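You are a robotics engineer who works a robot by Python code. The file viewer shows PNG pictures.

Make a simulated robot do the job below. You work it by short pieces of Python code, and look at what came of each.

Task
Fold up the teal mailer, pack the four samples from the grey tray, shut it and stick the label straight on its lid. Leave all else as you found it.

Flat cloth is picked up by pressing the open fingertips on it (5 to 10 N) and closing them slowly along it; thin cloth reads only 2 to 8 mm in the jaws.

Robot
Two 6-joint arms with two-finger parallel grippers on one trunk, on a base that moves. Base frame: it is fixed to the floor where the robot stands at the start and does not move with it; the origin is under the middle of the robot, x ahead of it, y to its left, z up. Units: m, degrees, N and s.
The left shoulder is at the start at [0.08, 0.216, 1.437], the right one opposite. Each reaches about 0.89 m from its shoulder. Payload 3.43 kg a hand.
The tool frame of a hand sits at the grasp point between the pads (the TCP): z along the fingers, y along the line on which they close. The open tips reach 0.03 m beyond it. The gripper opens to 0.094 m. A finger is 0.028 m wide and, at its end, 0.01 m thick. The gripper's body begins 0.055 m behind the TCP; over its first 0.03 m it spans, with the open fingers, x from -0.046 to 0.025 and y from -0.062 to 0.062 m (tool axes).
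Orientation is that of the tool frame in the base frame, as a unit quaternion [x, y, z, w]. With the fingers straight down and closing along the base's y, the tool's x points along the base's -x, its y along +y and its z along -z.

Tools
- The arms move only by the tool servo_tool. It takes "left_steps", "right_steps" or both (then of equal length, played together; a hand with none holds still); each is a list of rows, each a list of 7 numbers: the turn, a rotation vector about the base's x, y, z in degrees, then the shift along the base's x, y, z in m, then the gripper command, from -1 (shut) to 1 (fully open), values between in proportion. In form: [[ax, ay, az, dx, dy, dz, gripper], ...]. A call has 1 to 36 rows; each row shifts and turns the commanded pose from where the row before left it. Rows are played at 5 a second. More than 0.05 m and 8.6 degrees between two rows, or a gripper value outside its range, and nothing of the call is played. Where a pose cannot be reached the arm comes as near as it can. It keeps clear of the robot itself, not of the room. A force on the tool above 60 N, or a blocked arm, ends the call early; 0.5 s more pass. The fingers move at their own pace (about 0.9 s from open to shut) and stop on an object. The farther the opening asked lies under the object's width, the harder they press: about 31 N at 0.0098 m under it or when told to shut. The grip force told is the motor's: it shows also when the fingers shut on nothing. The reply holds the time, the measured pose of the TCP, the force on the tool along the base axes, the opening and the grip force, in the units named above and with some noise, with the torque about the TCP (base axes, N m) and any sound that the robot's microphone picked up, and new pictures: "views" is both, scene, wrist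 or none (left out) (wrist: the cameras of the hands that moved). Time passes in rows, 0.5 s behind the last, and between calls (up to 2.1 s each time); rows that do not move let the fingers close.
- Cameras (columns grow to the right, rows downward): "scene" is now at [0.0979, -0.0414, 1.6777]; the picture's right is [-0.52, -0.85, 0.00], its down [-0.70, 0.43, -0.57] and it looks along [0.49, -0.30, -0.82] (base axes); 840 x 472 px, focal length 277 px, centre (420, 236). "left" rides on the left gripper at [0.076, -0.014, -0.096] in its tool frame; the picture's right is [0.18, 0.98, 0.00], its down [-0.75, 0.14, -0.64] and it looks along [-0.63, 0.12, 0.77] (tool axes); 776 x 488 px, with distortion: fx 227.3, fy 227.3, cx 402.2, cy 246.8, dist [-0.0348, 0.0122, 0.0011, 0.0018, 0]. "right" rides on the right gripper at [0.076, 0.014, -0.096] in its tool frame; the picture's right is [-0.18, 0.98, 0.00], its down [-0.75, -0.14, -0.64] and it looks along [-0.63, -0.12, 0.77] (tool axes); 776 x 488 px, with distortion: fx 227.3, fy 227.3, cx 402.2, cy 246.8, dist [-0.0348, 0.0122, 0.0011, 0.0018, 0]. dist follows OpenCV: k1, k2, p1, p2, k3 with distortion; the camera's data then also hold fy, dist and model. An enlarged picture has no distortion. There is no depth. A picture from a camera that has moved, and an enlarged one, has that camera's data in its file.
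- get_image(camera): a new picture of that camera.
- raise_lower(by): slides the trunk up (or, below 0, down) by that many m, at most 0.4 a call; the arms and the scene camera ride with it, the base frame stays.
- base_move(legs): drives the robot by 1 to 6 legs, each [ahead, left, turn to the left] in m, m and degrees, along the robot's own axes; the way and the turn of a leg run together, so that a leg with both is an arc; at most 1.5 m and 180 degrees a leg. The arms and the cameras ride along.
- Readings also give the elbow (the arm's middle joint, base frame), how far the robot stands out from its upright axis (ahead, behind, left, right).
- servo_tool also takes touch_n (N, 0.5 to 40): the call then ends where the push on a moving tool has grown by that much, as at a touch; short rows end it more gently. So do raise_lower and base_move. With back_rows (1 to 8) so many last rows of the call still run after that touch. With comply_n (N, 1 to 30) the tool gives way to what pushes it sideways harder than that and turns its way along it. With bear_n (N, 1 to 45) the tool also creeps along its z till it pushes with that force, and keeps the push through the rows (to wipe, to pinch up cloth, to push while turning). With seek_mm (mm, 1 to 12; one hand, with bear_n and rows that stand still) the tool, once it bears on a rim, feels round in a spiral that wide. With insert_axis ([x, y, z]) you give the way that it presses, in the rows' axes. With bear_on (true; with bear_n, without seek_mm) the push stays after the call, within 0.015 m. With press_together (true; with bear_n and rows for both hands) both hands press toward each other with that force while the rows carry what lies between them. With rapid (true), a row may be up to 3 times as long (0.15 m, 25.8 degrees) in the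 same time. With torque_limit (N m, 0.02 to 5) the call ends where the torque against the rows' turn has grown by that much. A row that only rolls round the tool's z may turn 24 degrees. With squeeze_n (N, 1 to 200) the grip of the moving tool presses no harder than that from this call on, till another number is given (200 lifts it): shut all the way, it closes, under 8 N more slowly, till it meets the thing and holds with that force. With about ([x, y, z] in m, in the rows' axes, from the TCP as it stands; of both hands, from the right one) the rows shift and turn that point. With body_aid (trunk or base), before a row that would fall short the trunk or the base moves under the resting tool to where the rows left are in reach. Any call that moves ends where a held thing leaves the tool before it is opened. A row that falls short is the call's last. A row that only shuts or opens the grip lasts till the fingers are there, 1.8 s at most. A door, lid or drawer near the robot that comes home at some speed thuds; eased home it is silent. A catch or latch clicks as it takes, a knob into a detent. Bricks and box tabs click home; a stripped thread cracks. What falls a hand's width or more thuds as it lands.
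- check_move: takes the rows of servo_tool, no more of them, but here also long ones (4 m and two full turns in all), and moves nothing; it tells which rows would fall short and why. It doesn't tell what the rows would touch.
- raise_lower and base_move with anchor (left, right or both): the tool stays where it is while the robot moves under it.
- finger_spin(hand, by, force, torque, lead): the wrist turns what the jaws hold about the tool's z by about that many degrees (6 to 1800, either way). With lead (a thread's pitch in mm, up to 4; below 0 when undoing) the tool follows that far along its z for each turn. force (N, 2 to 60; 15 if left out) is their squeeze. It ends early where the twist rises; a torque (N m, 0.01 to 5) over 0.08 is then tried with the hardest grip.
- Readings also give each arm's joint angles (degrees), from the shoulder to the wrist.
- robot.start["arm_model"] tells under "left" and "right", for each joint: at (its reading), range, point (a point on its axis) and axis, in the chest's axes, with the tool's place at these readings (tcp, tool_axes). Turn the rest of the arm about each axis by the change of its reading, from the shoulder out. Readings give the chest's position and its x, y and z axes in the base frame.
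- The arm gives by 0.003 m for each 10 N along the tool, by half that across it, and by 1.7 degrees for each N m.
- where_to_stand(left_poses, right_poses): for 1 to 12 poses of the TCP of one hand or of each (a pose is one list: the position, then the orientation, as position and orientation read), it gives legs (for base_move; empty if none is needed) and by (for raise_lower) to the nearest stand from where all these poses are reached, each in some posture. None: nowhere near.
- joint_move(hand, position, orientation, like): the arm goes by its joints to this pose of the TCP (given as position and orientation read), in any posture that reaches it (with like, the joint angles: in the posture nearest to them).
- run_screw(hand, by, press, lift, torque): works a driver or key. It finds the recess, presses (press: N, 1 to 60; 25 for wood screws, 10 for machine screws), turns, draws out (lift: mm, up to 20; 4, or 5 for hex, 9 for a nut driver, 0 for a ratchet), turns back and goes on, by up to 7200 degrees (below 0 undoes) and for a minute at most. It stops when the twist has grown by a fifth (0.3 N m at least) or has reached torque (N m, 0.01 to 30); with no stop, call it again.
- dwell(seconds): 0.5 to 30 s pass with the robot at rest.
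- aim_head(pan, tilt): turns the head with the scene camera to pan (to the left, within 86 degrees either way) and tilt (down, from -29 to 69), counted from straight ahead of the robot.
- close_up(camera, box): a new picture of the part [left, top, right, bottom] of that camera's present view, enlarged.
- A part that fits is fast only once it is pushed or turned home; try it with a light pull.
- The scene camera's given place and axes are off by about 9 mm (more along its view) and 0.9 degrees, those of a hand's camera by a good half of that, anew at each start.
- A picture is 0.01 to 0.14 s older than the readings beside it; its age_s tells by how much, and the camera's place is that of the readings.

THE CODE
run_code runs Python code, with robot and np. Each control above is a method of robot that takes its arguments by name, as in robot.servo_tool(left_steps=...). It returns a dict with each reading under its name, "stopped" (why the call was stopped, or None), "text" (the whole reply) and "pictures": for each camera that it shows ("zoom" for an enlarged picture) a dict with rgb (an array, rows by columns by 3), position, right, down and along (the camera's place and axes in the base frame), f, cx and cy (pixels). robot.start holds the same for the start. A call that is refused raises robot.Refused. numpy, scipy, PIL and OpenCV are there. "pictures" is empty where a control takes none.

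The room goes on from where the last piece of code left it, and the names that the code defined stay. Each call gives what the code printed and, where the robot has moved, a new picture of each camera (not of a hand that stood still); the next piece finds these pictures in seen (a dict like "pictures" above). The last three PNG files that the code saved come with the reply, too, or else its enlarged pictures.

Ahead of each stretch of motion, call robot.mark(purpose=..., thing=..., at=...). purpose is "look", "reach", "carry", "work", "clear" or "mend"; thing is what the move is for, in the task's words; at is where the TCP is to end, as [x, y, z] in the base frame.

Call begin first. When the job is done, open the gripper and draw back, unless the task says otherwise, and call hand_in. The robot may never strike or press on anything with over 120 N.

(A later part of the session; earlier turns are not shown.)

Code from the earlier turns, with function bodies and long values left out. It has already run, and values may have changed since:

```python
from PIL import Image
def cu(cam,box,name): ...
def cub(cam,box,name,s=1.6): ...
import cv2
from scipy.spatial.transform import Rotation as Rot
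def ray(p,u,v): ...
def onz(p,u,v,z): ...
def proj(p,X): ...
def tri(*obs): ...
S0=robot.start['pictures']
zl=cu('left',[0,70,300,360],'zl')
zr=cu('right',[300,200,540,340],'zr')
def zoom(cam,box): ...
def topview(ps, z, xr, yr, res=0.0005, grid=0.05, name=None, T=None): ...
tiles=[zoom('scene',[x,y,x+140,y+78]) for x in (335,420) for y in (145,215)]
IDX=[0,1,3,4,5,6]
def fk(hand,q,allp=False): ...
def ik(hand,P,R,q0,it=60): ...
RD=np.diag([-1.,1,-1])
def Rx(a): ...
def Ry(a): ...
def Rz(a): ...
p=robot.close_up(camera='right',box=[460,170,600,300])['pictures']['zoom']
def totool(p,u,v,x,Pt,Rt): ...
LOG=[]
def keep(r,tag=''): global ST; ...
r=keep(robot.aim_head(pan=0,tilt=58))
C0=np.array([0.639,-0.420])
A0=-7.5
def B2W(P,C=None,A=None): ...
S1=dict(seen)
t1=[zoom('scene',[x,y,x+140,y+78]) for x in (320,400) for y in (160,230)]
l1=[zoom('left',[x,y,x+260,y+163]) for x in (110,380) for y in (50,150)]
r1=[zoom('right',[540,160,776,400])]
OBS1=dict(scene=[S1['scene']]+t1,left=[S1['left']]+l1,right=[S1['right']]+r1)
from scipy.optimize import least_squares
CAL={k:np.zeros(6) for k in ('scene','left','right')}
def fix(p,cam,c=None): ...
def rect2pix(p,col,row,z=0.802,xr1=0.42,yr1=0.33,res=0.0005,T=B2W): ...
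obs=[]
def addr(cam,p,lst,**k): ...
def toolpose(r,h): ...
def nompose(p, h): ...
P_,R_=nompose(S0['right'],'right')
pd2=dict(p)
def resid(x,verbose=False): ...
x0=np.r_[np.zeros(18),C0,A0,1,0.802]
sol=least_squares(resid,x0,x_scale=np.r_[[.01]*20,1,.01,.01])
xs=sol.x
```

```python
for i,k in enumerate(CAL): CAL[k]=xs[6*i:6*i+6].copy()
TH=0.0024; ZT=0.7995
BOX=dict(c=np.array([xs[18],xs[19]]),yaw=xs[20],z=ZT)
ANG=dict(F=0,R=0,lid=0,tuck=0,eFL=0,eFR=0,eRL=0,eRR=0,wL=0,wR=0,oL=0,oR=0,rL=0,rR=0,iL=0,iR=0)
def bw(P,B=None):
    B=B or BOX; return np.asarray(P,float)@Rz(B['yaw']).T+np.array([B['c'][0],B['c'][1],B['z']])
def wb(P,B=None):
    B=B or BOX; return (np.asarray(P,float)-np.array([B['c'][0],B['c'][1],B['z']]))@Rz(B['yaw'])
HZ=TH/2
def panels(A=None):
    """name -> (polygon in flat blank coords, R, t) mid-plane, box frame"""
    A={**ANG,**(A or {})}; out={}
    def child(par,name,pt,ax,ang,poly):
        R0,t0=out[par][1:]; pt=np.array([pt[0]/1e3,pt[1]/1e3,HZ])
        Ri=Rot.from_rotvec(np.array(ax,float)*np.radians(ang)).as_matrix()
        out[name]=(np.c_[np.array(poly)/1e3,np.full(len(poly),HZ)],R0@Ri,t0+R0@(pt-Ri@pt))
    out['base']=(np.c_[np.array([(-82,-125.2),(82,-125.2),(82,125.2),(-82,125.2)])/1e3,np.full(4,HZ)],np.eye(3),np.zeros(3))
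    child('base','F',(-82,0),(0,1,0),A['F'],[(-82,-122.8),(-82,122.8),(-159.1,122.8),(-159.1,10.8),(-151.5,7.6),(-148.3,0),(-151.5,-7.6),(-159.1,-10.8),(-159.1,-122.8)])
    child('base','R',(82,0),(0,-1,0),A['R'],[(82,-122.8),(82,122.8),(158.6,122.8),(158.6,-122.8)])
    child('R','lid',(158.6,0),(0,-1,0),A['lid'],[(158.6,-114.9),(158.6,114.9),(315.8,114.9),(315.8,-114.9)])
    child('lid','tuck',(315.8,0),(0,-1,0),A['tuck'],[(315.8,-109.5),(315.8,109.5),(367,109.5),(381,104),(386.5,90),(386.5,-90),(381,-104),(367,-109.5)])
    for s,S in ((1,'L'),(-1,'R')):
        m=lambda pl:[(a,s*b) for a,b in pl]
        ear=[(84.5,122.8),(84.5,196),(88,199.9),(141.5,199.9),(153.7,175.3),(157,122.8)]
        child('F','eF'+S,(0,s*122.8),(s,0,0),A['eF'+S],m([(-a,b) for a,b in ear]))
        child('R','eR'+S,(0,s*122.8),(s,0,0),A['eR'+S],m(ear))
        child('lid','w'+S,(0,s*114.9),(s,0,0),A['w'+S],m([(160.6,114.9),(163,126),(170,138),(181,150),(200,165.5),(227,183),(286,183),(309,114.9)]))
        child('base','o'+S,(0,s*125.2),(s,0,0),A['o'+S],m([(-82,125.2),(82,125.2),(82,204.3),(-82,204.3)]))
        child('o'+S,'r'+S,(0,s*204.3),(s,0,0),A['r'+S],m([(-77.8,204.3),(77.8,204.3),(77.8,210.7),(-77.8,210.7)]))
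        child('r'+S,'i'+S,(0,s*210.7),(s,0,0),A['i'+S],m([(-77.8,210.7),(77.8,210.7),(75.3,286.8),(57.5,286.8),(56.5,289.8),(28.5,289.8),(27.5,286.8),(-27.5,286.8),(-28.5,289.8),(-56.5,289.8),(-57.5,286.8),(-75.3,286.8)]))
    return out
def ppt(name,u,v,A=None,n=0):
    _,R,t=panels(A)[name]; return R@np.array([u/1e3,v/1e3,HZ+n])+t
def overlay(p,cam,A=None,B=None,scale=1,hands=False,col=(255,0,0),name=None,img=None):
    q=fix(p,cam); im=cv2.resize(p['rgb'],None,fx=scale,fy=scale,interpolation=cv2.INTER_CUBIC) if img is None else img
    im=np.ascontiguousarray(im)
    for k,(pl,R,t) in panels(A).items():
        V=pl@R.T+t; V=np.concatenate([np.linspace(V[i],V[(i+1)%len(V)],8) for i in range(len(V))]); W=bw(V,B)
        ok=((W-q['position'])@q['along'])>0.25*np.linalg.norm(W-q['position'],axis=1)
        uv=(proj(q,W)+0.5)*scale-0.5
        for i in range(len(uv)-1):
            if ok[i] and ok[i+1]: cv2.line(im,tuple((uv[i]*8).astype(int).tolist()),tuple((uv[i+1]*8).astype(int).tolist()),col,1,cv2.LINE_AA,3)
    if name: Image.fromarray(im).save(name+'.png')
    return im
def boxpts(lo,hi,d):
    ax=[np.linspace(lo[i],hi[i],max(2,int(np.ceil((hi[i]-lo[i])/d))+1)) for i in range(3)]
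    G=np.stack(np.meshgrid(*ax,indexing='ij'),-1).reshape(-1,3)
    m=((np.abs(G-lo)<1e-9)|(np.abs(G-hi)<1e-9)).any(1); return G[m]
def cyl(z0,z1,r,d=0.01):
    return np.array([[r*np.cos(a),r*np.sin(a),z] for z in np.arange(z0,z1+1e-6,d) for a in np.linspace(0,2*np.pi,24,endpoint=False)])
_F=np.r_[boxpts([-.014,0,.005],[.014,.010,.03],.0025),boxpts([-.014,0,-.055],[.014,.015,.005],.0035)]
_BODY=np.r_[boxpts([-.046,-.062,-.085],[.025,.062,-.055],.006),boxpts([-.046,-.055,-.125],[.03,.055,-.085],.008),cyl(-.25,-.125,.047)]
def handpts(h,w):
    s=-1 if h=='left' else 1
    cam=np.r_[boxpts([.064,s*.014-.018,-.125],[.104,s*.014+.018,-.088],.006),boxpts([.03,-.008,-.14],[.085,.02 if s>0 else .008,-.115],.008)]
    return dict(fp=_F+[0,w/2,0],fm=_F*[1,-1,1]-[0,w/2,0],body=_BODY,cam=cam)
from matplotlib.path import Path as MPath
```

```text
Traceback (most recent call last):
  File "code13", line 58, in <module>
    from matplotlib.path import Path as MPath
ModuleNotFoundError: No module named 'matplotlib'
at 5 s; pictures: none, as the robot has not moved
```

```python
from scipy.spatial import cKDTree
from scipy.interpolate import PchipInterpolator, CubicSpline
from scipy.spatial.transform import RotationSpline
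def polydist(Q,pl):
    # Q in panel flat coords
    a=pl[:,:2];b=np.roll(a,-1,0);q=Q[:,None,:2];e=b-a
    tt=np.clip(((q-a)*e).sum(-1)/(e*e).sum(-1),0,1);d=np.linalg.norm(q-a-tt[...,None]*e,axis=-1).min(1)
    with np.errstate(divide='ignore',invalid='ignore'):
        cr=((a[:,1]>q[...,1])!=(b[:,1]>q[...,1]))&(q[...,0]<e[:,0]*(q[...,1]-a[:,1])/e[:,1]+a[:,0])
    d[cr.sum(1)%2==1]=0
    dz=np.abs(Q[:,2]-HZ)-TH/2
    return np.where(d==0,dz,np.hypot(d,np.maximum(dz,0)))
def clear(h,P,R,w,A=None,thr=0.008,other=None,skip=()):
    """box-frame pose; returns near pairs in mm"""
    out={};PN=panels(A);allp=[]
    for part,pts in handpts(h,w).items():
        X=pts@R.T+P;allp.append(X)
        if X[:,2].min()<thr: out[part+'-table']=round(float(X[:,2].min())*1e3,1)
        for k,(pl,Rp,t) in PN.items():
            if k in skip: continue
            Q=(X-t)@Rp; m=(np.abs(Q[:,2]-HZ)<thr+0.002)&(Q[:,:2]>pl[:,:2].min(0)-thr).all(1)&(Q[:,:2]<pl[:,:2].max(0)+thr).all(1)
            if m.any():
                d=polydist(Q[m],pl).min()
                if d<thr: out[part+'-'+k]=round(float(d)*1e3,1)
    if other is not None:
        oh='left' if h=='right' else 'right';P2,R2,w2=other
        Y=np.concatenate(list(handpts(oh,w2).values()))@R2.T+P2
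        d=cKDTree(Y).query(np.concatenate(allp)[::2])[0].min()
        if d<0.03: out['hands']=round(float(d)*1e3)
    return out
def ori(z,xh):
    z=np.array(z,float);z/=np.linalg.norm(z);x=np.array(xh,float);x-=z*(x@z);x/=np.linalg.norm(x);return np.stack([x,np.cross(z,x),z],1)
def meas(h,r=None):
    r=r or ST;P,R=toolpose(r,h);return P,R,r[h+'_gripper_width']
def fkw(h,r=None):
    r=r or ST;P,R=fk(h,r[h+'_joint angles']);M=np.array(r['chest axes']).T
    return M@P+np.array(r['chest position']),M@R
def tob(P,R,w=None): 
    o=(wb(P),Rz(-BOX['yaw'])@R); return o if w is None else o+(w,)
def tow(P,R,w): return bw(P),Rz(BOX['yaw'])@R,w
CMD={h:(meas(h)[0],Rz(-7.4)@RD,0.094) for h in ('left','right')}
def cur(h): return tob(*CMD[h])
def at(pt,R,w,loc=(0,0,.03)):
    """pose that puts tool point loc at pt"""
    return (np.array(pt,float)-R@np.array(loc,float),R,w)
def flow(keys,v=0.2,om=36,ease=True,n=None):
    """smooth path through key poses (first = start); returns poses without the start"""
    Ps=np.array([k[0] for k in keys]);Rs=Rot.from_matrix(np.array([k[1] for k in keys]));ws=np.array([k[2] for k in keys])
    d=np.maximum(np.maximum(np.linalg.norm(np.diff(Ps,axis=0),axis=1)/v,np.degrees((Rs[1:]*Rs[:-1].inv()).magnitude())/om),np.abs(np.diff(ws))/0.1)+1e-3
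    s=np.r_[0,np.cumsum(d)];fP=PchipInterpolator(s,Ps);fw=PchipInterpolator(s,ws)
    from scipy.spatial.transform import Slerp
    fR=Slerp(s,Rs)
    N=n or max(1,int(np.ceil(s[-1]/0.2*(1.15 if ease else 1))))
    while True:
        t=np.arange(N+1)/N
        if ease and N>3:
            wv=np.ones(N);wv[0]=wv[-1]=0.45;t=np.r_[0,np.cumsum(wv)]/wv.sum()
        t=np.clip(t*s[-1],0,s[-1]);P=fP(t);R=fR(t)
        if n or (np.linalg.norm(np.diff(P,axis=0),axis=1).max()<0.049 and np.degrees((R[1:]*R[:-1].inv()).magnitude()).max()<8.5): break
        N+=1
    return [(P[i],R[i].as_matrix(),float(fw(t[i]))) for i in range(1,N+1)]
def rows(h,path,start=None):
    P,R,_=start or CMD[h];out=[]
    for k in path:
        P2,R2,w=tow(*k)
        out.append([float(x) for x in np.r_[np.degrees(Rot.from_matrix(R2@R.T).as_rotvec()),P2-P,np.clip(2*w/0.094-1,-1,1)]]);P,R=P2,R2
    return out
def reach(h,path,dz=0):
    q=np.array(ST[h+'_joint angles']);M=np.array(ST['chest axes']).T;c=np.array(ST['chest position'])+[0,0,dz];qs=[];bad=[]
    for i,k in enumerate(path):
        P,R,_=tow(*k);q,e=ik(h,M.T@(P-c),M.T@R,q);qs.append(q[IDX].copy())
        if e>5e-4: bad.append((i,round(float(e)*1e3,1)))
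    qs=np.array(qs);return dict(bad=bad,lo=qs.min(0).round(),hi=qs.max(0).round(),step=np.abs(np.diff(qs,axis=0)).max().round() if len(qs)>1 else 0)
def pad(L,R_):
    n=max(len(L),len(R_));return L+[L[-1]]*(n-len(L)),R_+[R_[-1]]*(n-len(R_))
def chk(left=None,right=None):
    kw={}
    if left and right: left,right=pad(left,right)
    if left: kw['left_steps']=rows('left',left);print('L',len(left),reach('left',left))
    if right: kw['right_steps']=rows('right',right);print('R',len(right),reach('right',right))
    if max(len(v) for v in kw.values())<=36: print(robot.check_move(**kw)['text'])
def show(r=None,hs=('left','right')):
    r=r or ST
    for h in hs:
        P,R,w=tob(*meas(h,r));Pc,Rc,wc=cur(h)
        print(h,'tcp',(P*1e3).round(1),'tip',((P+R[:,2]*.03)*1e3).round(1),'err',((P-Pc)*1e3).round(1),np.degrees(Rot.from_matrix(R@Rc.T).as_rotvec()).round(1),'w',w,'fg',r[h+'_finger_force'],'F',(np.array(r[h+'_ft_force'])@Rz(BOX['yaw'])).round(1),'M',(np.array(r[h+'_moment'])@Rz(BOX['yaw'])).round(2))
    ks=('time_s','left_','right_','trunk','robot x','stands','chest','head')
    ex=[l for l in r['text'].split('\n') if not l.startswith(ks)]
    print('t',r['time_s'],'chest z',r['chest position'][2],'stopped:',r['stopped'],ex)
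def go(left=None,right=None,quiet=False,**k):
    if left and right: left,right=pad(left,right)
    n=len(left or right)
    for i in range(0,n,36):
        kw={}
        for h,pth in (('left',left),('right',right)):
            if pth: kw[h+'_steps']=rows(h,pth[i:i+36])
        r=keep(robot.servo_tool(**kw,**k))
        for h,pth in (('left',left),('right',right)):
            if pth:
                e=tow(*pth[i:i+36][-1])
                if r['stopped'] or 'bear_n' in k or 'comply_n' in k:
                    P,R,w=meas(h); CMD[h]=(P,e[1] if np.degrees(Rot.from_matrix(R@e[1].T).magnitude())<1.5 else R,e[2])
                else: CMD[h]=e
        if r['stopped']: break
    if not quiet: show(r,[h for h,pth in (('left',left),('right',right))])
    return r
def mark(purpose,thing,pose): robot.mark(purpose=purpose,thing=thing,at=[float(x) for x in bw(pose[0])])
a=overlay(zoom('scene',[300,160,540,310]),'scene',scale=1.5,name='o1'); b=overlay(S1['left'],'left',scale=1.5,name='o2')
show()
print(fkw('left')[0],meas('left')[0],fkw('right')[0],meas('right')[0])
print(robot.get_image(camera='left').keys())
```

```text
left tcp [-107.3   -7.6  139.1] tip [-107.3   -7.7  109.1] err [0. 0. 0.] [-0.1 -0.  -0.1] w 0.094 fg 0.0 F [ 0.2 -0.3 -0.4] M [-0.    0.02  0.02]
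right tcp [-222.7 -403.6  116.1] tip [-222.7 -403.6   86.1] err [0. 0. 0.] [0.  0.  0.1] w 0.0939 fg 0.1 F [-0.3 -0.  -0.3] M [-0.01 -0.    0.01]
t 5.4 chest z 1.3928 stopped: None []
[ 0.5459 -0.4161  0.9394] [ 0.546  -0.4145  0.9386] [ 0.3774 -0.7921  0.9172] [ 0.3779 -0.7912  0.9156]
dict_keys(['stopped', 'text', 'taken', 'pictures'])
at 5 s; pictures: o1.png, o2.png
```

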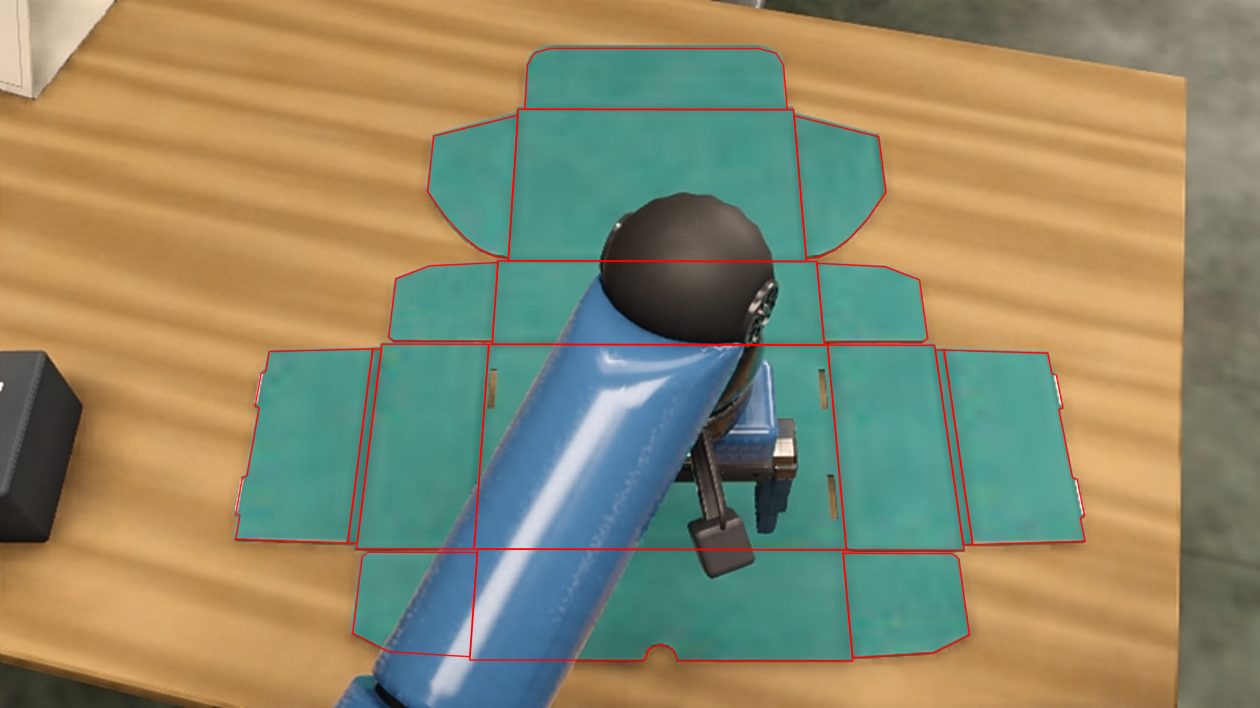

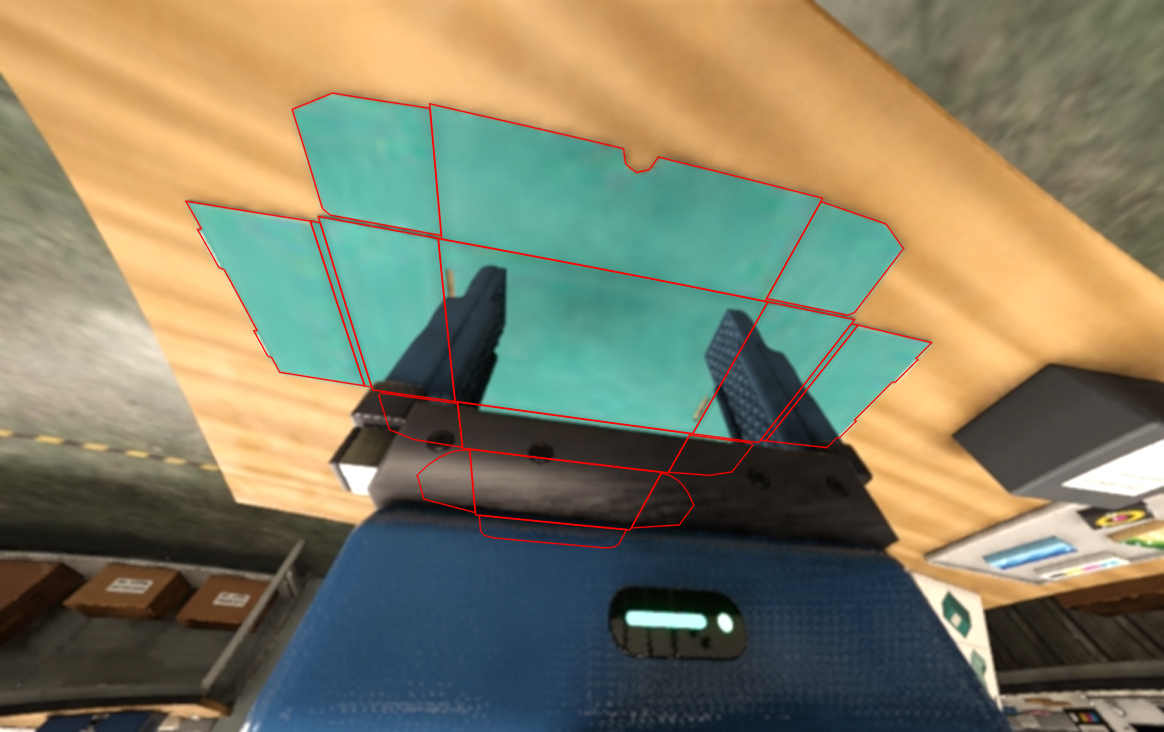

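```python
CMD['left']=(np.array([0.5458,-0.4152,0.9393]),Rz(-7.45)@RD,0.094)
CMD['right']=(np.array([0.3777,-0.7916,0.9166]),Rz(-7.35)@RD,0.094)
RL=Ry(-5)@RD
Lh=at([0.012,0.055,0.012],RL,0.094)
RF=Ry(-5)@Rz(90)@RD   # tool y = -X
print(RF)
def fp(pt,R,w): return at(pt,R,w,(0,w/2,.03))
def fm(pt,R,w): return at(pt,R,w,(0,-w/2,.03))
W1=0.07
Rh=fp([-0.167,-0.075,0.009],RF,W1)
Lp=flow([cur('left'),(Lh[0]+[-0.02,-0.01,0.04],RL,0.094),Lh],n=13)
Rp=flow([cur('right'),(Rh[0]+[-0.01,-0.04,0.04],Ry(-5)@Rz(80)@RD,W1),Rh],n=13)
chk(Lp,Rp)
for i in range(0,13,2): print(clear('right',*Rp[i],other=Lp[i]))
Lh0=at([0.012,0.055,0.003],RL,0.094)
for th in (0,30,60,90,120):
    e=ppt('F',-159.1,-75,dict(F=th))
    print(th,clear('left',*Lh0,A=dict(F=th),thr=0.02,skip=('base',)))
```

```text
[[-0.     -0.9962  0.0872]
 [-1.      0.      0.    ]
 [-0.     -0.0872 -0.9962]]
L 13 {'bad': [], 'lo': array([ -31.,   17.,   64.,   -2., -112.,   20.]), 'hi': array([-20.,  26.,  95.,  -0., -85.,  31.]), 'step': np.float64(4.0)}
R 13 {'bad': [], 'lo': array([ -21.,   -7.,   99.,   -2., -113.,  -69.]), 'hi': array([ 35.,   0., 120.,  -0., -95., -39.]), 'step': np.float64(7.0)}
every row is in reach
{}
{}
{}
{}
{}
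{}
{}
0 {'fp-table': 1.8, 'fp-oL': 13.2, 'fm-table': 1.8}
30 {'fp-table': 1.8, 'fp-oL': 13.2, 'fm-table': 1.8}
60 {'fp-table': 1.8, 'fp-oL': 13.2, 'fm-table': 1.8}
90 {'fp-table': 1.8, 'fp-oL': 13.2, 'fm-table': 1.8}
120 {'fp-table': 1.8, 'fp-oL': 13.2, 'fm-table': 1.8}
at 5 s; pictures: scene
```

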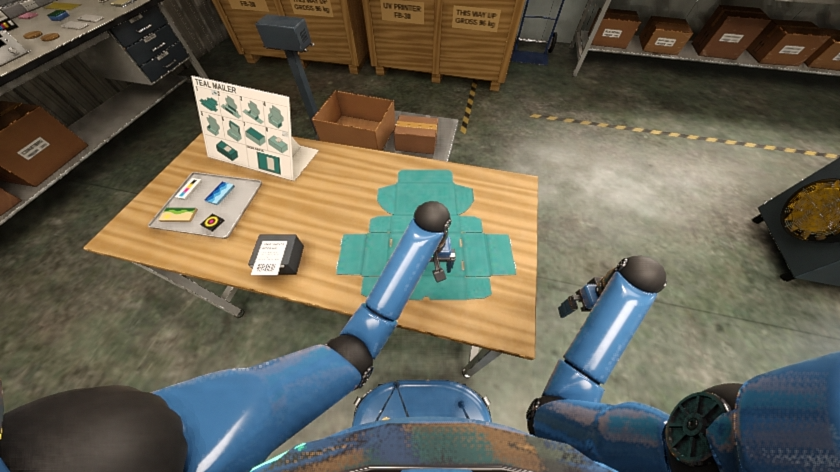

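```python
mark('reach','teal mailer: floor panel and front wall',Rh)
r=go(Lp,Rp)
def sh(k,d,w=None): return (k[0]+np.array(d,float),k[1],k[2] if w is None else w)
k=cur('left')
r=go(left=[sh(k,[0,0,-0.004]),sh(k,[0,0,-0.007])]+[sh(k,[0,0,-0.007])]*4,bear_n=18,bear_on=True)
k=cur('right')
r=go(right=[sh(k,[0,0,-z]) for z in (0.003,0.005,0.0065,0.008,0.009,0.010,0.011,0.012,0.013)],touch_n=2)
```

```text
left tcp [10.6 54.8 41. ] tip [13.2 54.9 11.1] err [ 1.2 -0.2 -0.9] [ 0.2 -0.  -0.1] w 0.094 fg 0.1 F [ 0.4  0.1 -0.2] M [-0.01 -0.01  0.03]
right tcp [-136.1  -74.6   41.7] tip [-133.5  -74.7   11.8] err [-1.3  0.4 -0.2] [-0.2  0.1 -0.1] w 0.07 fg 0.0 F [ 0.5 -0.3 -0.2] M [ 0.04 -0.    0.  ]
t 8.6 chest z 1.3928 stopped: None ["left joints allow a turn about the tool's z of: [190.0, -150.0]", "right joints allow a turn about the tool's z of: [240.0, -100.0]"]
left tcp [11.1 55.9 35. ] tip [13.6 55.8  5.1] err [0. 0. 0.] [-0.1  0.3 -0.1] w 0.0936 fg 0.0 F [-4.5  2.2 16.8] M [-0.03  0.33 -0.04]
right tcp [-137.1  -74.8   42.5] tip [-134.5  -74.9   12.6] err [-2.3  0.2  0.6] [-0.2  0.  -0.1] w 0.07 fg 0.1 F [ 1.1 -0.7 -1.2] M [-0.01  0.01 -0.01]
t 10.1 chest z 1.3927 stopped: None ["left joints allow a turn about the tool's z of: [190.0, -150.0]"]
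left tcp [11.1 55.9 35. ] tip [13.7 55.9  5.1] err [0. 0. 0.] [-0.   0.1  0. ] w 0.0936 fg 0.1 F [-3.7  2.3 15.4] M [-0.04  0.31 -0.04]
right tcp [-137.2  -74.6   34.8] tip [-134.6  -74.7    4.9] err [0. 0. 0.] [-0.2  0.  -0.1] w 0.0699 fg 0.0 F [ 0.7 -0.3  1.5] M [-0.02  0.04  0.01]
t 11.9 chest z 1.3928 stopped: stopped in row 7 (right hand): the force on the tool changed by as much as was asked; the commanded pose now lies on the row's line, as far along as the tool got ["right joints allow a turn about the tool's z of: [240.0, -100.0]", "stopped in row 7 (right hand): the force on the tool changed by as much as was asked; the commanded pose now lies on the row's line, as far along as the tool got"]
at 12 s; pictures: scene, right, left
```

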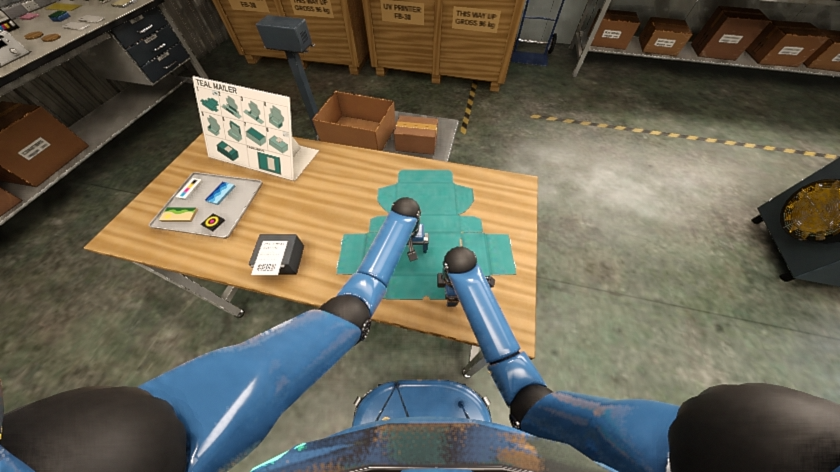

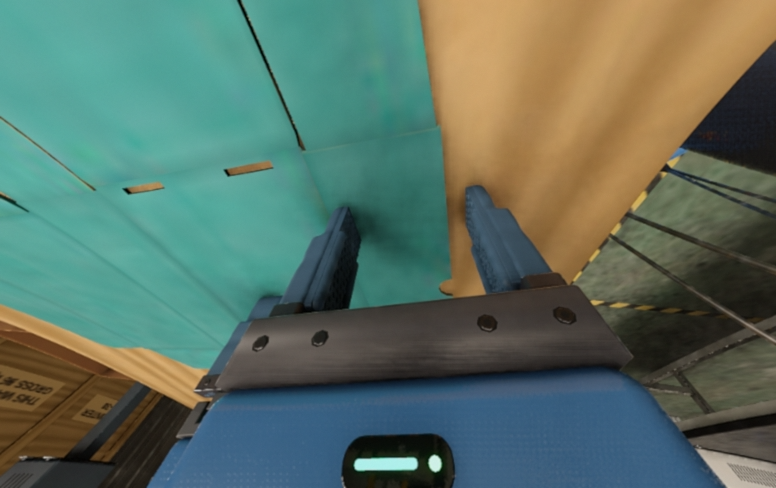

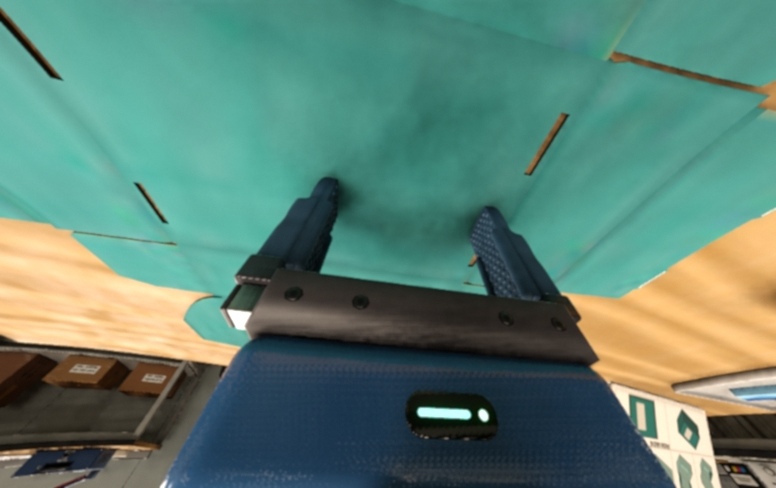

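```python
BOX['z']=0.8005
z=zoom('right',[400,140,560,300])
def drawhand(im,p,cam,h,scale,r=None,pose=None,col=(255,255,0)):
    q=fix(p,cam);P,R,w=pose or meas(h,r)
    for s in (1,-1):
        V=np.array([[-.014,0,.03],[.014,0,.03],[.014,.01,.03],[-.014,.01,.03],[-.014,0,.03],[-.014,0,0],[.014,0,0],[.014,0,.03]])*[1,s,1]+[0,s*w/2,0]
        uv=(proj(q,V@R.T+P)+.5)*scale-.5
        cv2.polylines(im,[(uv*8).astype(np.int32)],False,col,1,cv2.LINE_AA,3)
    return im
im=overlay(z,'right',scale=1.5);drawhand(im,z,'right','right',1.5);Image.fromarray(im).save('o1.png')
for h in ('left','right'): print(h,wb(meas(h)[0])*1e3,wb(fkw(h)[0])*1e3,wb(nompose(seen[h],h)[0])*1e3)
```

```text
left [11.1336 55.8992 34.    ] [10.504  55.2901 33.0307] [ 9.0085 56.3895 34.3511]
right [-137.2085  -74.5749   33.8   ] [-137.4396  -74.7863   33.3863] [-136.8959  -75.0293   33.1605]
at 12 s; pictures: o1.png
```

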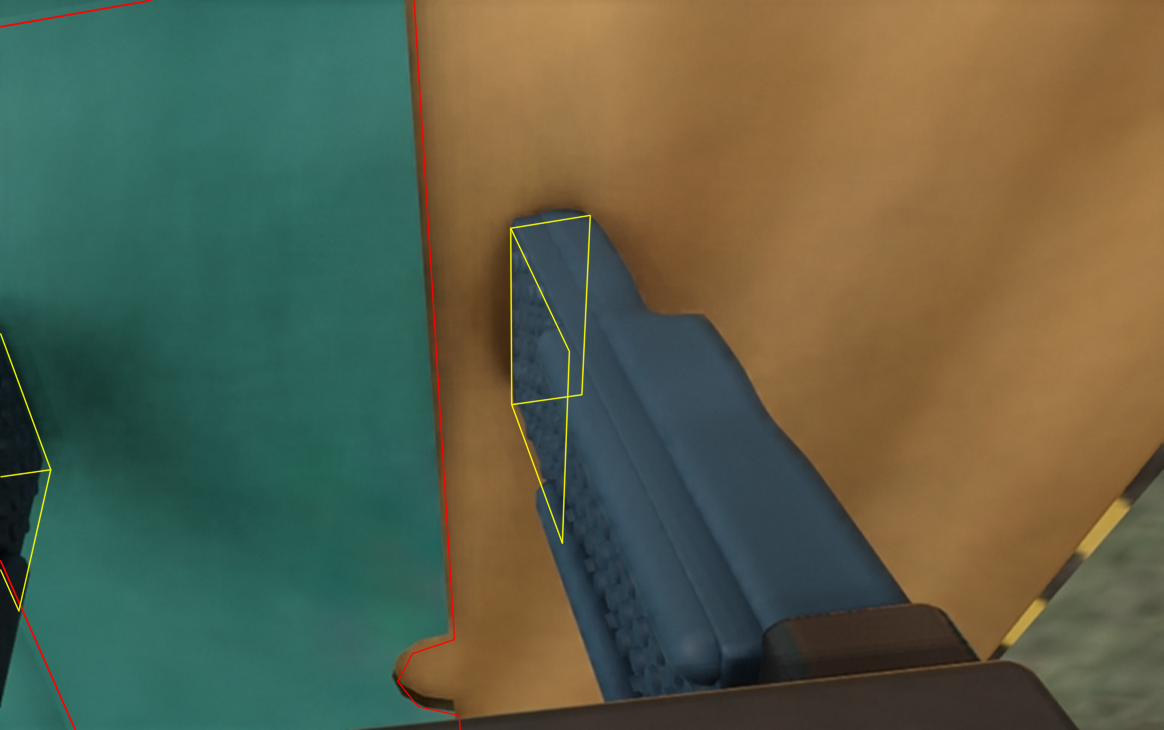

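```python
def best(h):
    P=(meas(h)[0]+fkw(h)[0])/2
    return P
def resync(h):
    CMD[h]=(best(h),)+CMD[h][1:]
resync('right');resync('left')
k=cur('right')
mark('work','teal mailer: front wall',sh(k,[0.012,0,0]))
r=go(right=[sh(k,[x,0,0.0003]) for x in (0.003,0.006,0.008,0.009,0.010,0.011,0.012,0.013,0.014)],touch_n=5)
resync('right');k=cur('right');print((k[0]+k[1]@[0,W1/2,.03])*1e3)
```

```text
left tcp [11.5 55.7 34. ] tip [14.1 55.7  4.1] err [0.6 0.1 0.5] [-0.1 -0.1  0. ] w 0.0937 fg 0.1 F [-2.9  1.6 17.3] M [-0.01  0.32  0.  ]
right tcp [-124.1  -74.7   34. ] tip [-121.5  -74.8    4.1] err [0. 0. 0.] [-0.2  0.1 -0.1] w 0.0704 fg 1.2 F [-2.1 -0.6  0.2] M [-0.02  0.09  0.05]
t 14.4 chest z 1.3928 stopped: stopped in row 9 (right hand): the force on the tool changed by as much as was asked; the commanded pose now lies on the row's line, as far along as the tool got ["right joints allow a turn about the tool's z of: [240.0, -100.0]", "stopped in row 9 (right hand): the force on the tool changed by as much as was asked; the commanded pose now lies on the row's line, as far along as the tool got"]
[-157.2755  -74.2189    0.6943]
at 14 s; pictures: scene, right
```

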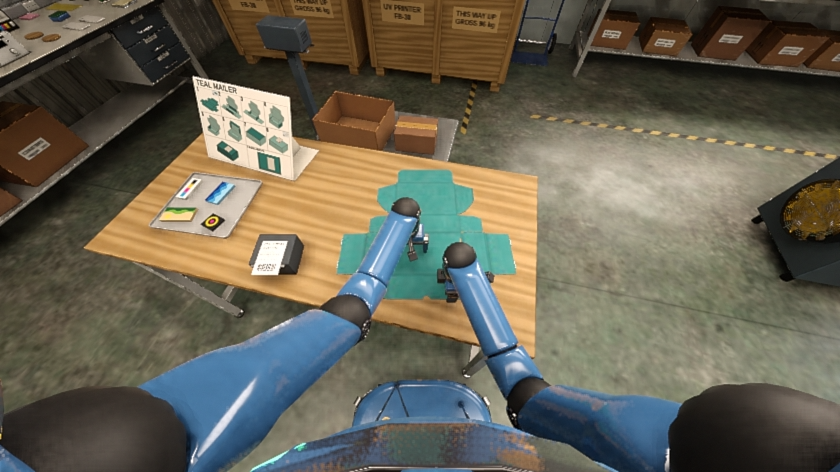

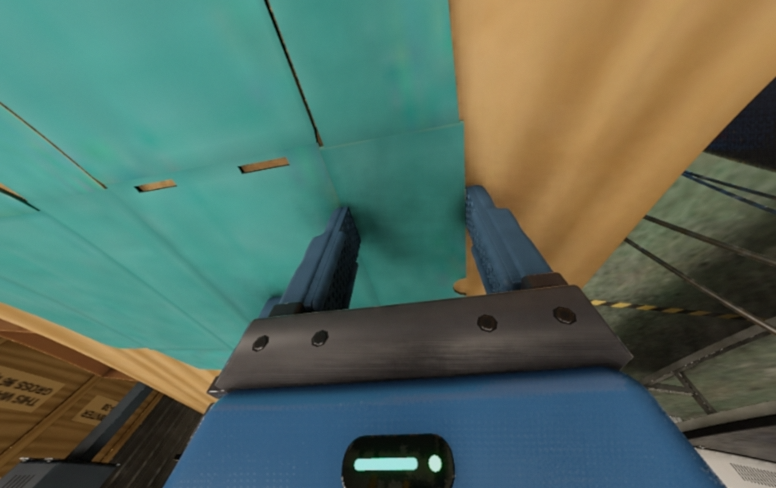

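```python
k=cur('right');e0=k[0]+k[1]@[0,W1/2,.03]
RW=0.0771
def arcF(th,pre,dz=0): return e0+[RW*(1-np.cos(np.radians(th)))+pre,0,RW*np.sin(np.radians(th))+dz]
path=[fp(arcF(th,pre),Ry(-tl)@Rz(90)@RD,W1) for th,pre,tl in [(0,0.0012,5),(1.5,0.0015,5),(4,0.0016,5.5),(8,0.0017,7),(13,0.0018,9),(18,0.0019,11),(22,0.002,13)]]
mark('work','teal mailer: front wall',path[-1])
r=go(right=path)
```

```text
left tcp [11.7 55.7 34. ] tip [14.3 55.6  4.1] err [0.9 0.1 0.5] [-0.1 -0.1  0. ] w 0.0937 fg 0.0 F [-3.8  1.6 18. ] M [-0.01  0.31  0.02]
right tcp [-120.4  -75.6   66.1] tip [-113.7  -75.5   36.9] err [ 1.9 -1.4 -0.6] [ 0.2  0.1 -0.2] w 0.0698 fg 0.1 F [ 0.  -0.2 -0.3] M [ 0.02 -0.03  0.02]
t 16.8 chest z 1.3928 stopped: None ["right joints allow a turn about the tool's z of: [240.0, -100.0]"]
at 17 s; pictures: scene, right
```

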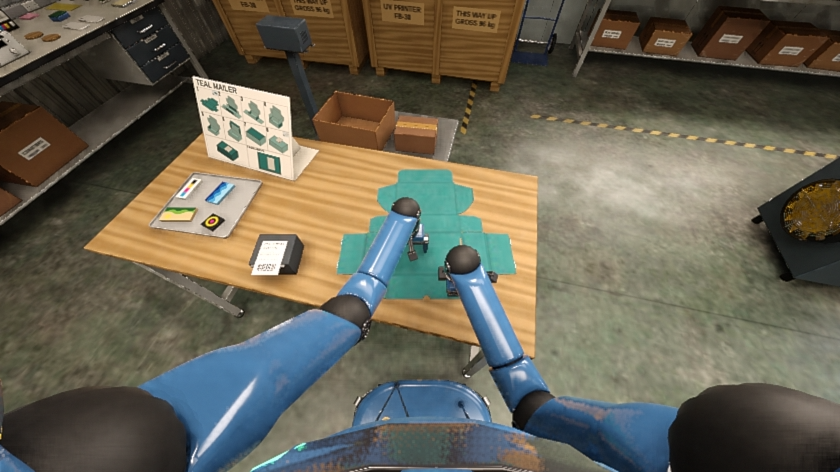

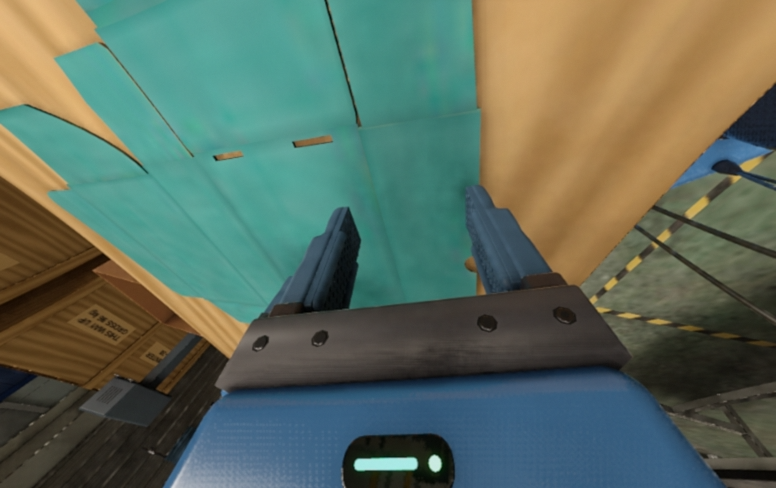

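```python
z=zoom('right',[280,40,560,300])
im=overlay(z,'right',scale=1.6);drawhand(im,z,'right','right',1.6);Image.fromarray(im).save('o1.png')
z=zoom('scene',[330,230,530,320]);overlay(z,'scene',scale=1.6,name='o2')
z=robot.get_image(camera='left')['pictures']['left'];overlay(z,'left',scale=1.6,name='o3');
```

```text
at 17 s; pictures: o1.png, o2.png, o3.png
```

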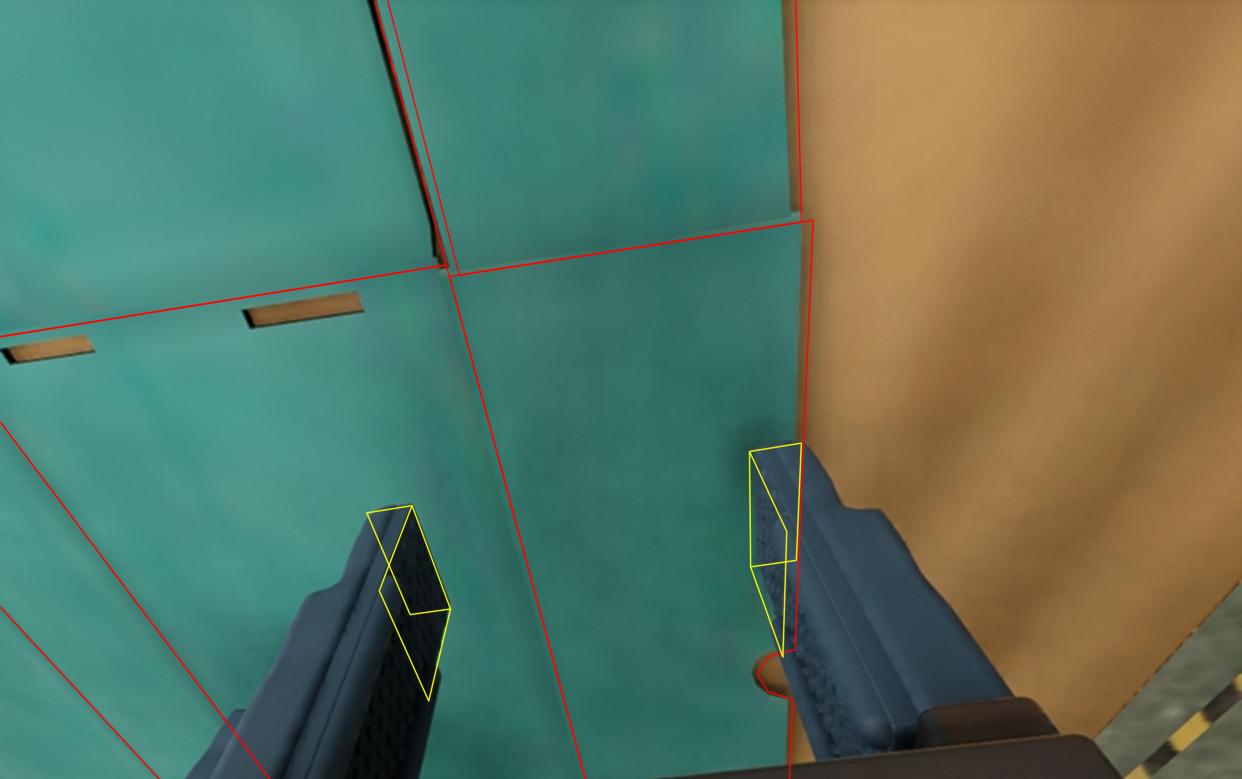

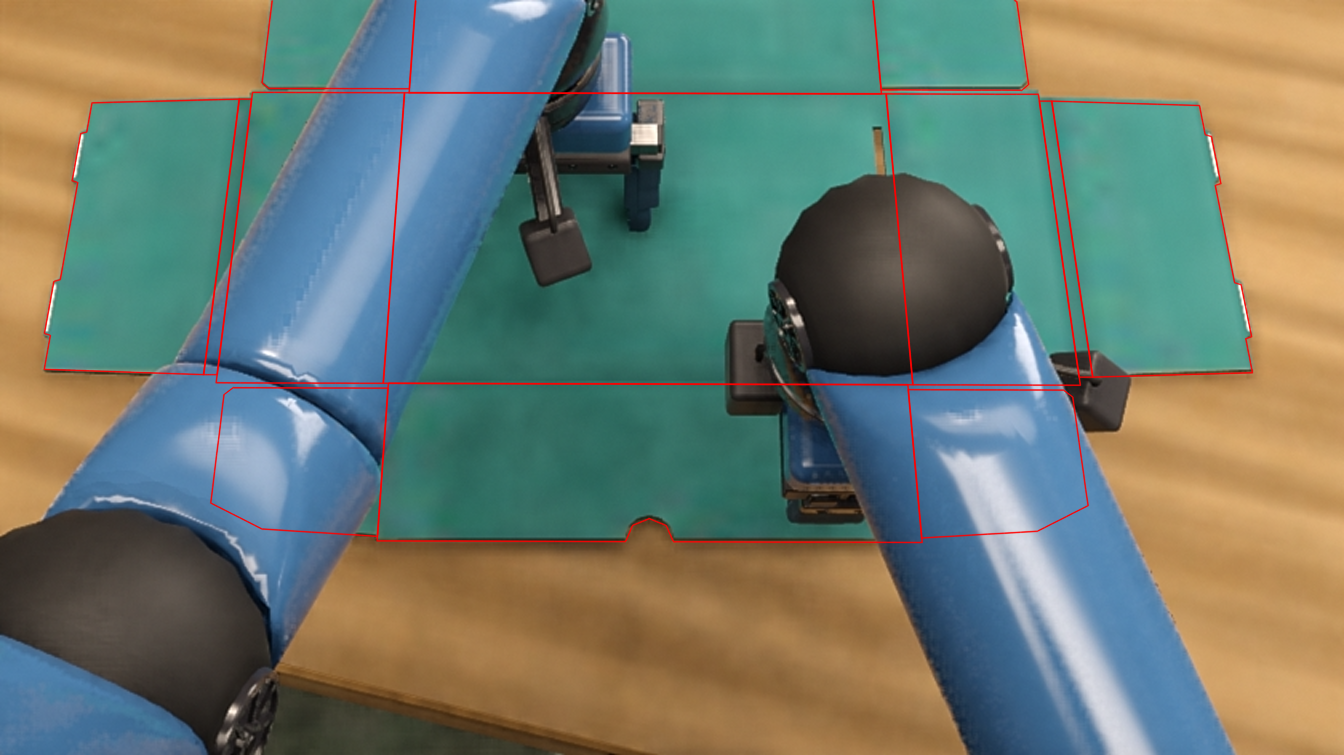

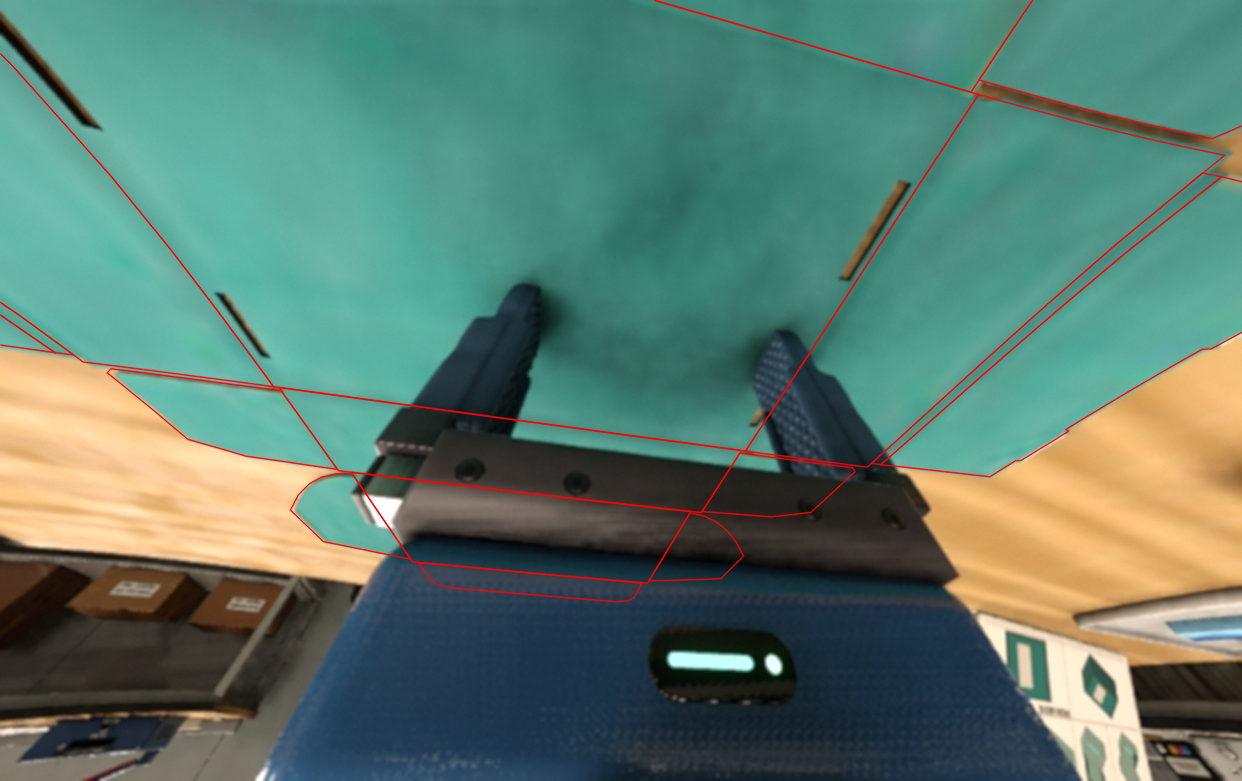

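```python
RF=Ry(-2.5)@Rz(90)@RD; W1=0.092
Rh=fp([-0.1655,-0.070,0.004],RF,W1)
path=flow([cur('right'),sh(Rh,[-0.001,0,0.008]),Rh],n=5)
mark('mend','teal mailer: front wall',Rh)
r=go(right=path,quiet=True)
k=cur('right')
r=go(right=[sh(k,[0,0,-z]) for z in (0.002,0.003,0.004,0.005,0.006,0.007)],touch_n=3)
resync('right');k=cur('right');print((k[0]+k[1]@[0,W1/2,.03])*1e3)
r=go(right=[(k[0],k[1],0.06)]*5,squeeze_n=3)
print((k[0]+k[1]@[0,ST['right_gripper_width']/2,.03])*1e3)
z=zoom('right',[400,140,560,300])
im=overlay(z,'right',scale=1.5);drawhand(im,z,'right','right',1.5);Image.fromarray(im).save('o1.png')
```

```text
left tcp [11.7 55.6 34. ] tip [14.3 55.5  4.1] err [ 0.9 -0.   0.5] [-0.1 -0.1  0. ] w 0.0937 fg 0.0 F [-3.   2.9 17.9] M [-0.05  0.31  0.  ]
right tcp [-119.5  -71.9   32.4] tip [-118.1  -72.     2.4] err [0. 0. 0.] [-0.1 -0.1 -0.1] w 0.0898 fg 0.2 F [ 0.2 -0.4  0.7] M [0.01 0.06 0.01]
t 19.6 chest z 1.3927 stopped: stopped in row 5 (right hand): the force on the tool changed by as much as was asked; the commanded pose now lies on the row's line, as far along as the tool got ["right joints allow a turn about the tool's z of: [240.0, -100.0]", "stopped in row 5 (right hand): the force on the tool changed by as much as was asked; the commanded pose now lies on the row's line, as far along as the tool got"]
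[-164.5968  -71.0968    0.2081]
left tcp [12.  55.6 33.7] tip [14.7 55.6  3.8] err [1.2 0.  0.2] [ 0.  -0.2  0.1] w 0.0939 fg 0.1 F [-1.4  2.2 16.1] M [-0.02  0.18  0.06]
right tcp [-121.8  -73.1   32.3] tip [-120.6  -72.9    2.3] err [-1.8 -2.   0.1] [0.2 0.3 0.1] w 0.0703 fg 2.1 F [-4.2 -0.3  0.4] M [-0.03  0.12  0.08]
t 25.6 chest z 1.3928 stopped: None ["right joints allow a turn about the tool's z of: [240.0, -100.0]"]
[-153.7571  -71.0968    0.6814]
at 26 s; pictures: scene, right, o1.png
```

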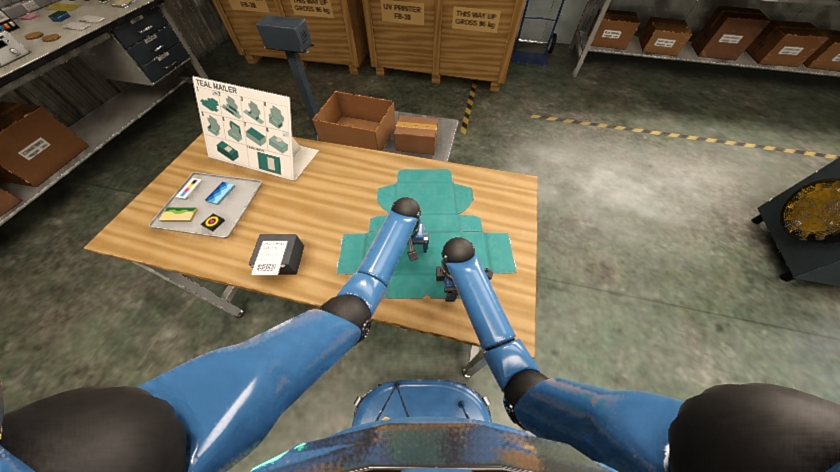

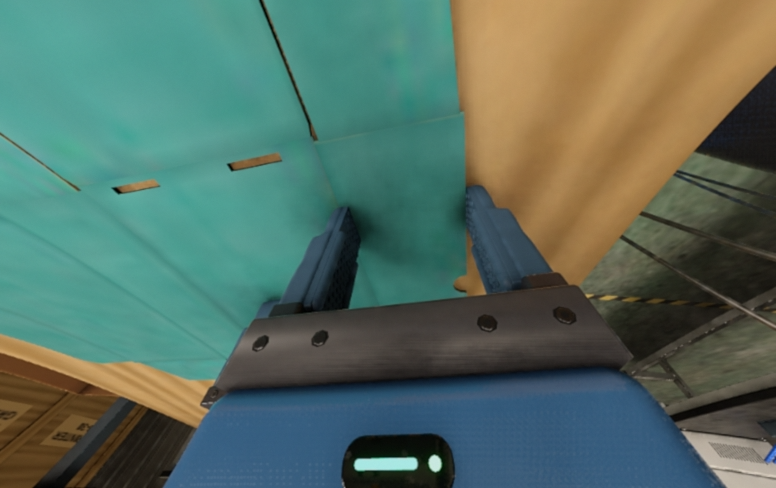

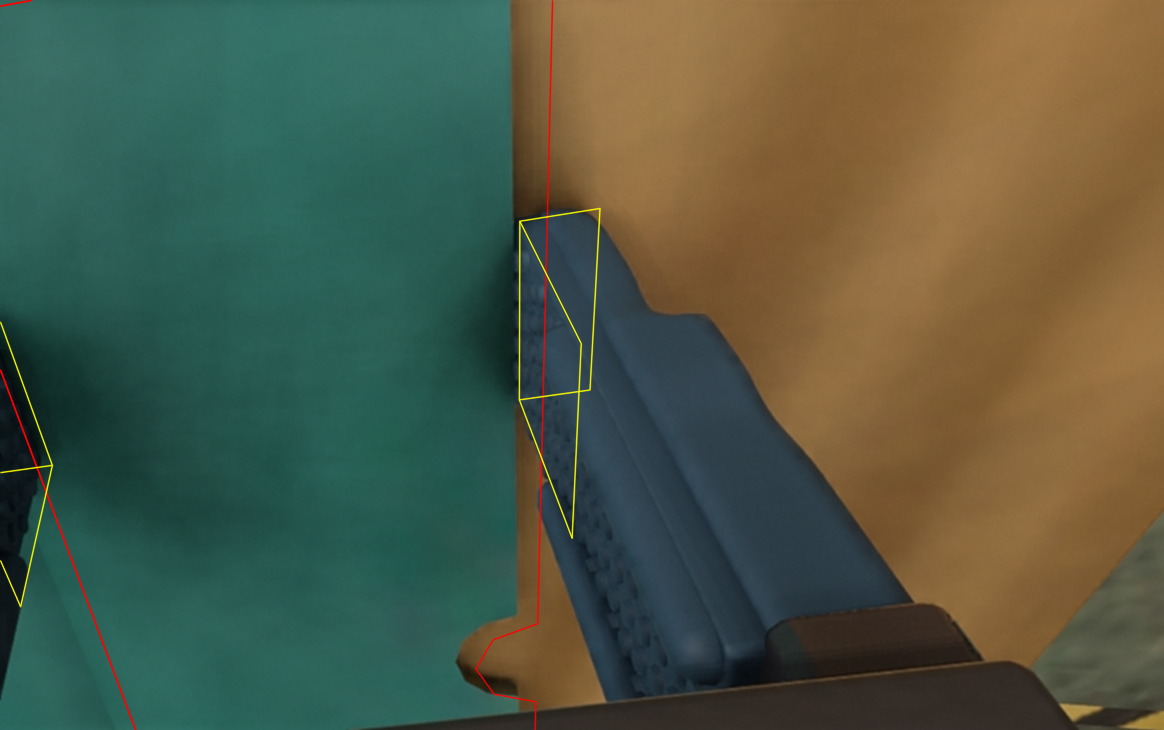

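```python
k=cur('right')
path=[(k[0]+d,k[1],0.06) for d in ([0.0003,0,0.004],[0.001,0,0.010],[0.001,0,0.010])]
mark('work','teal mailer: front wall',path[-1])
r=go(right=path)
z=zoom('right',[400,140,560,300])
im=overlay(z,'right',scale=1.5);drawhand(im,z,'right','right',1.5);Image.fromarray(im).save('o1.png')
```

```text
left tcp [12.1 55.5 33.7] tip [14.9 55.5  3.8] err [ 1.3 -0.1  0.2] [ 0.  -0.3  0.2] w 0.0939 fg 0.0 F [-0.4  1.6 16.1] M [-0.    0.18  0.14]
right tcp [-119.8  -71.7   41.5] tip [-118.7  -71.7   11.5] err [-0.9 -0.6 -0.7] [0.1 0.3 0.1] w 0.0704 fg 2.3 F [-4.9 -1.1 -1.9] M [-0.04  0.05  0.06]
t 27.3 chest z 1.3927 stopped: None ["right joints allow a turn about the tool's z of: [240.0, -100.0]"]
at 28 s; pictures: scene, right, o1.png
```

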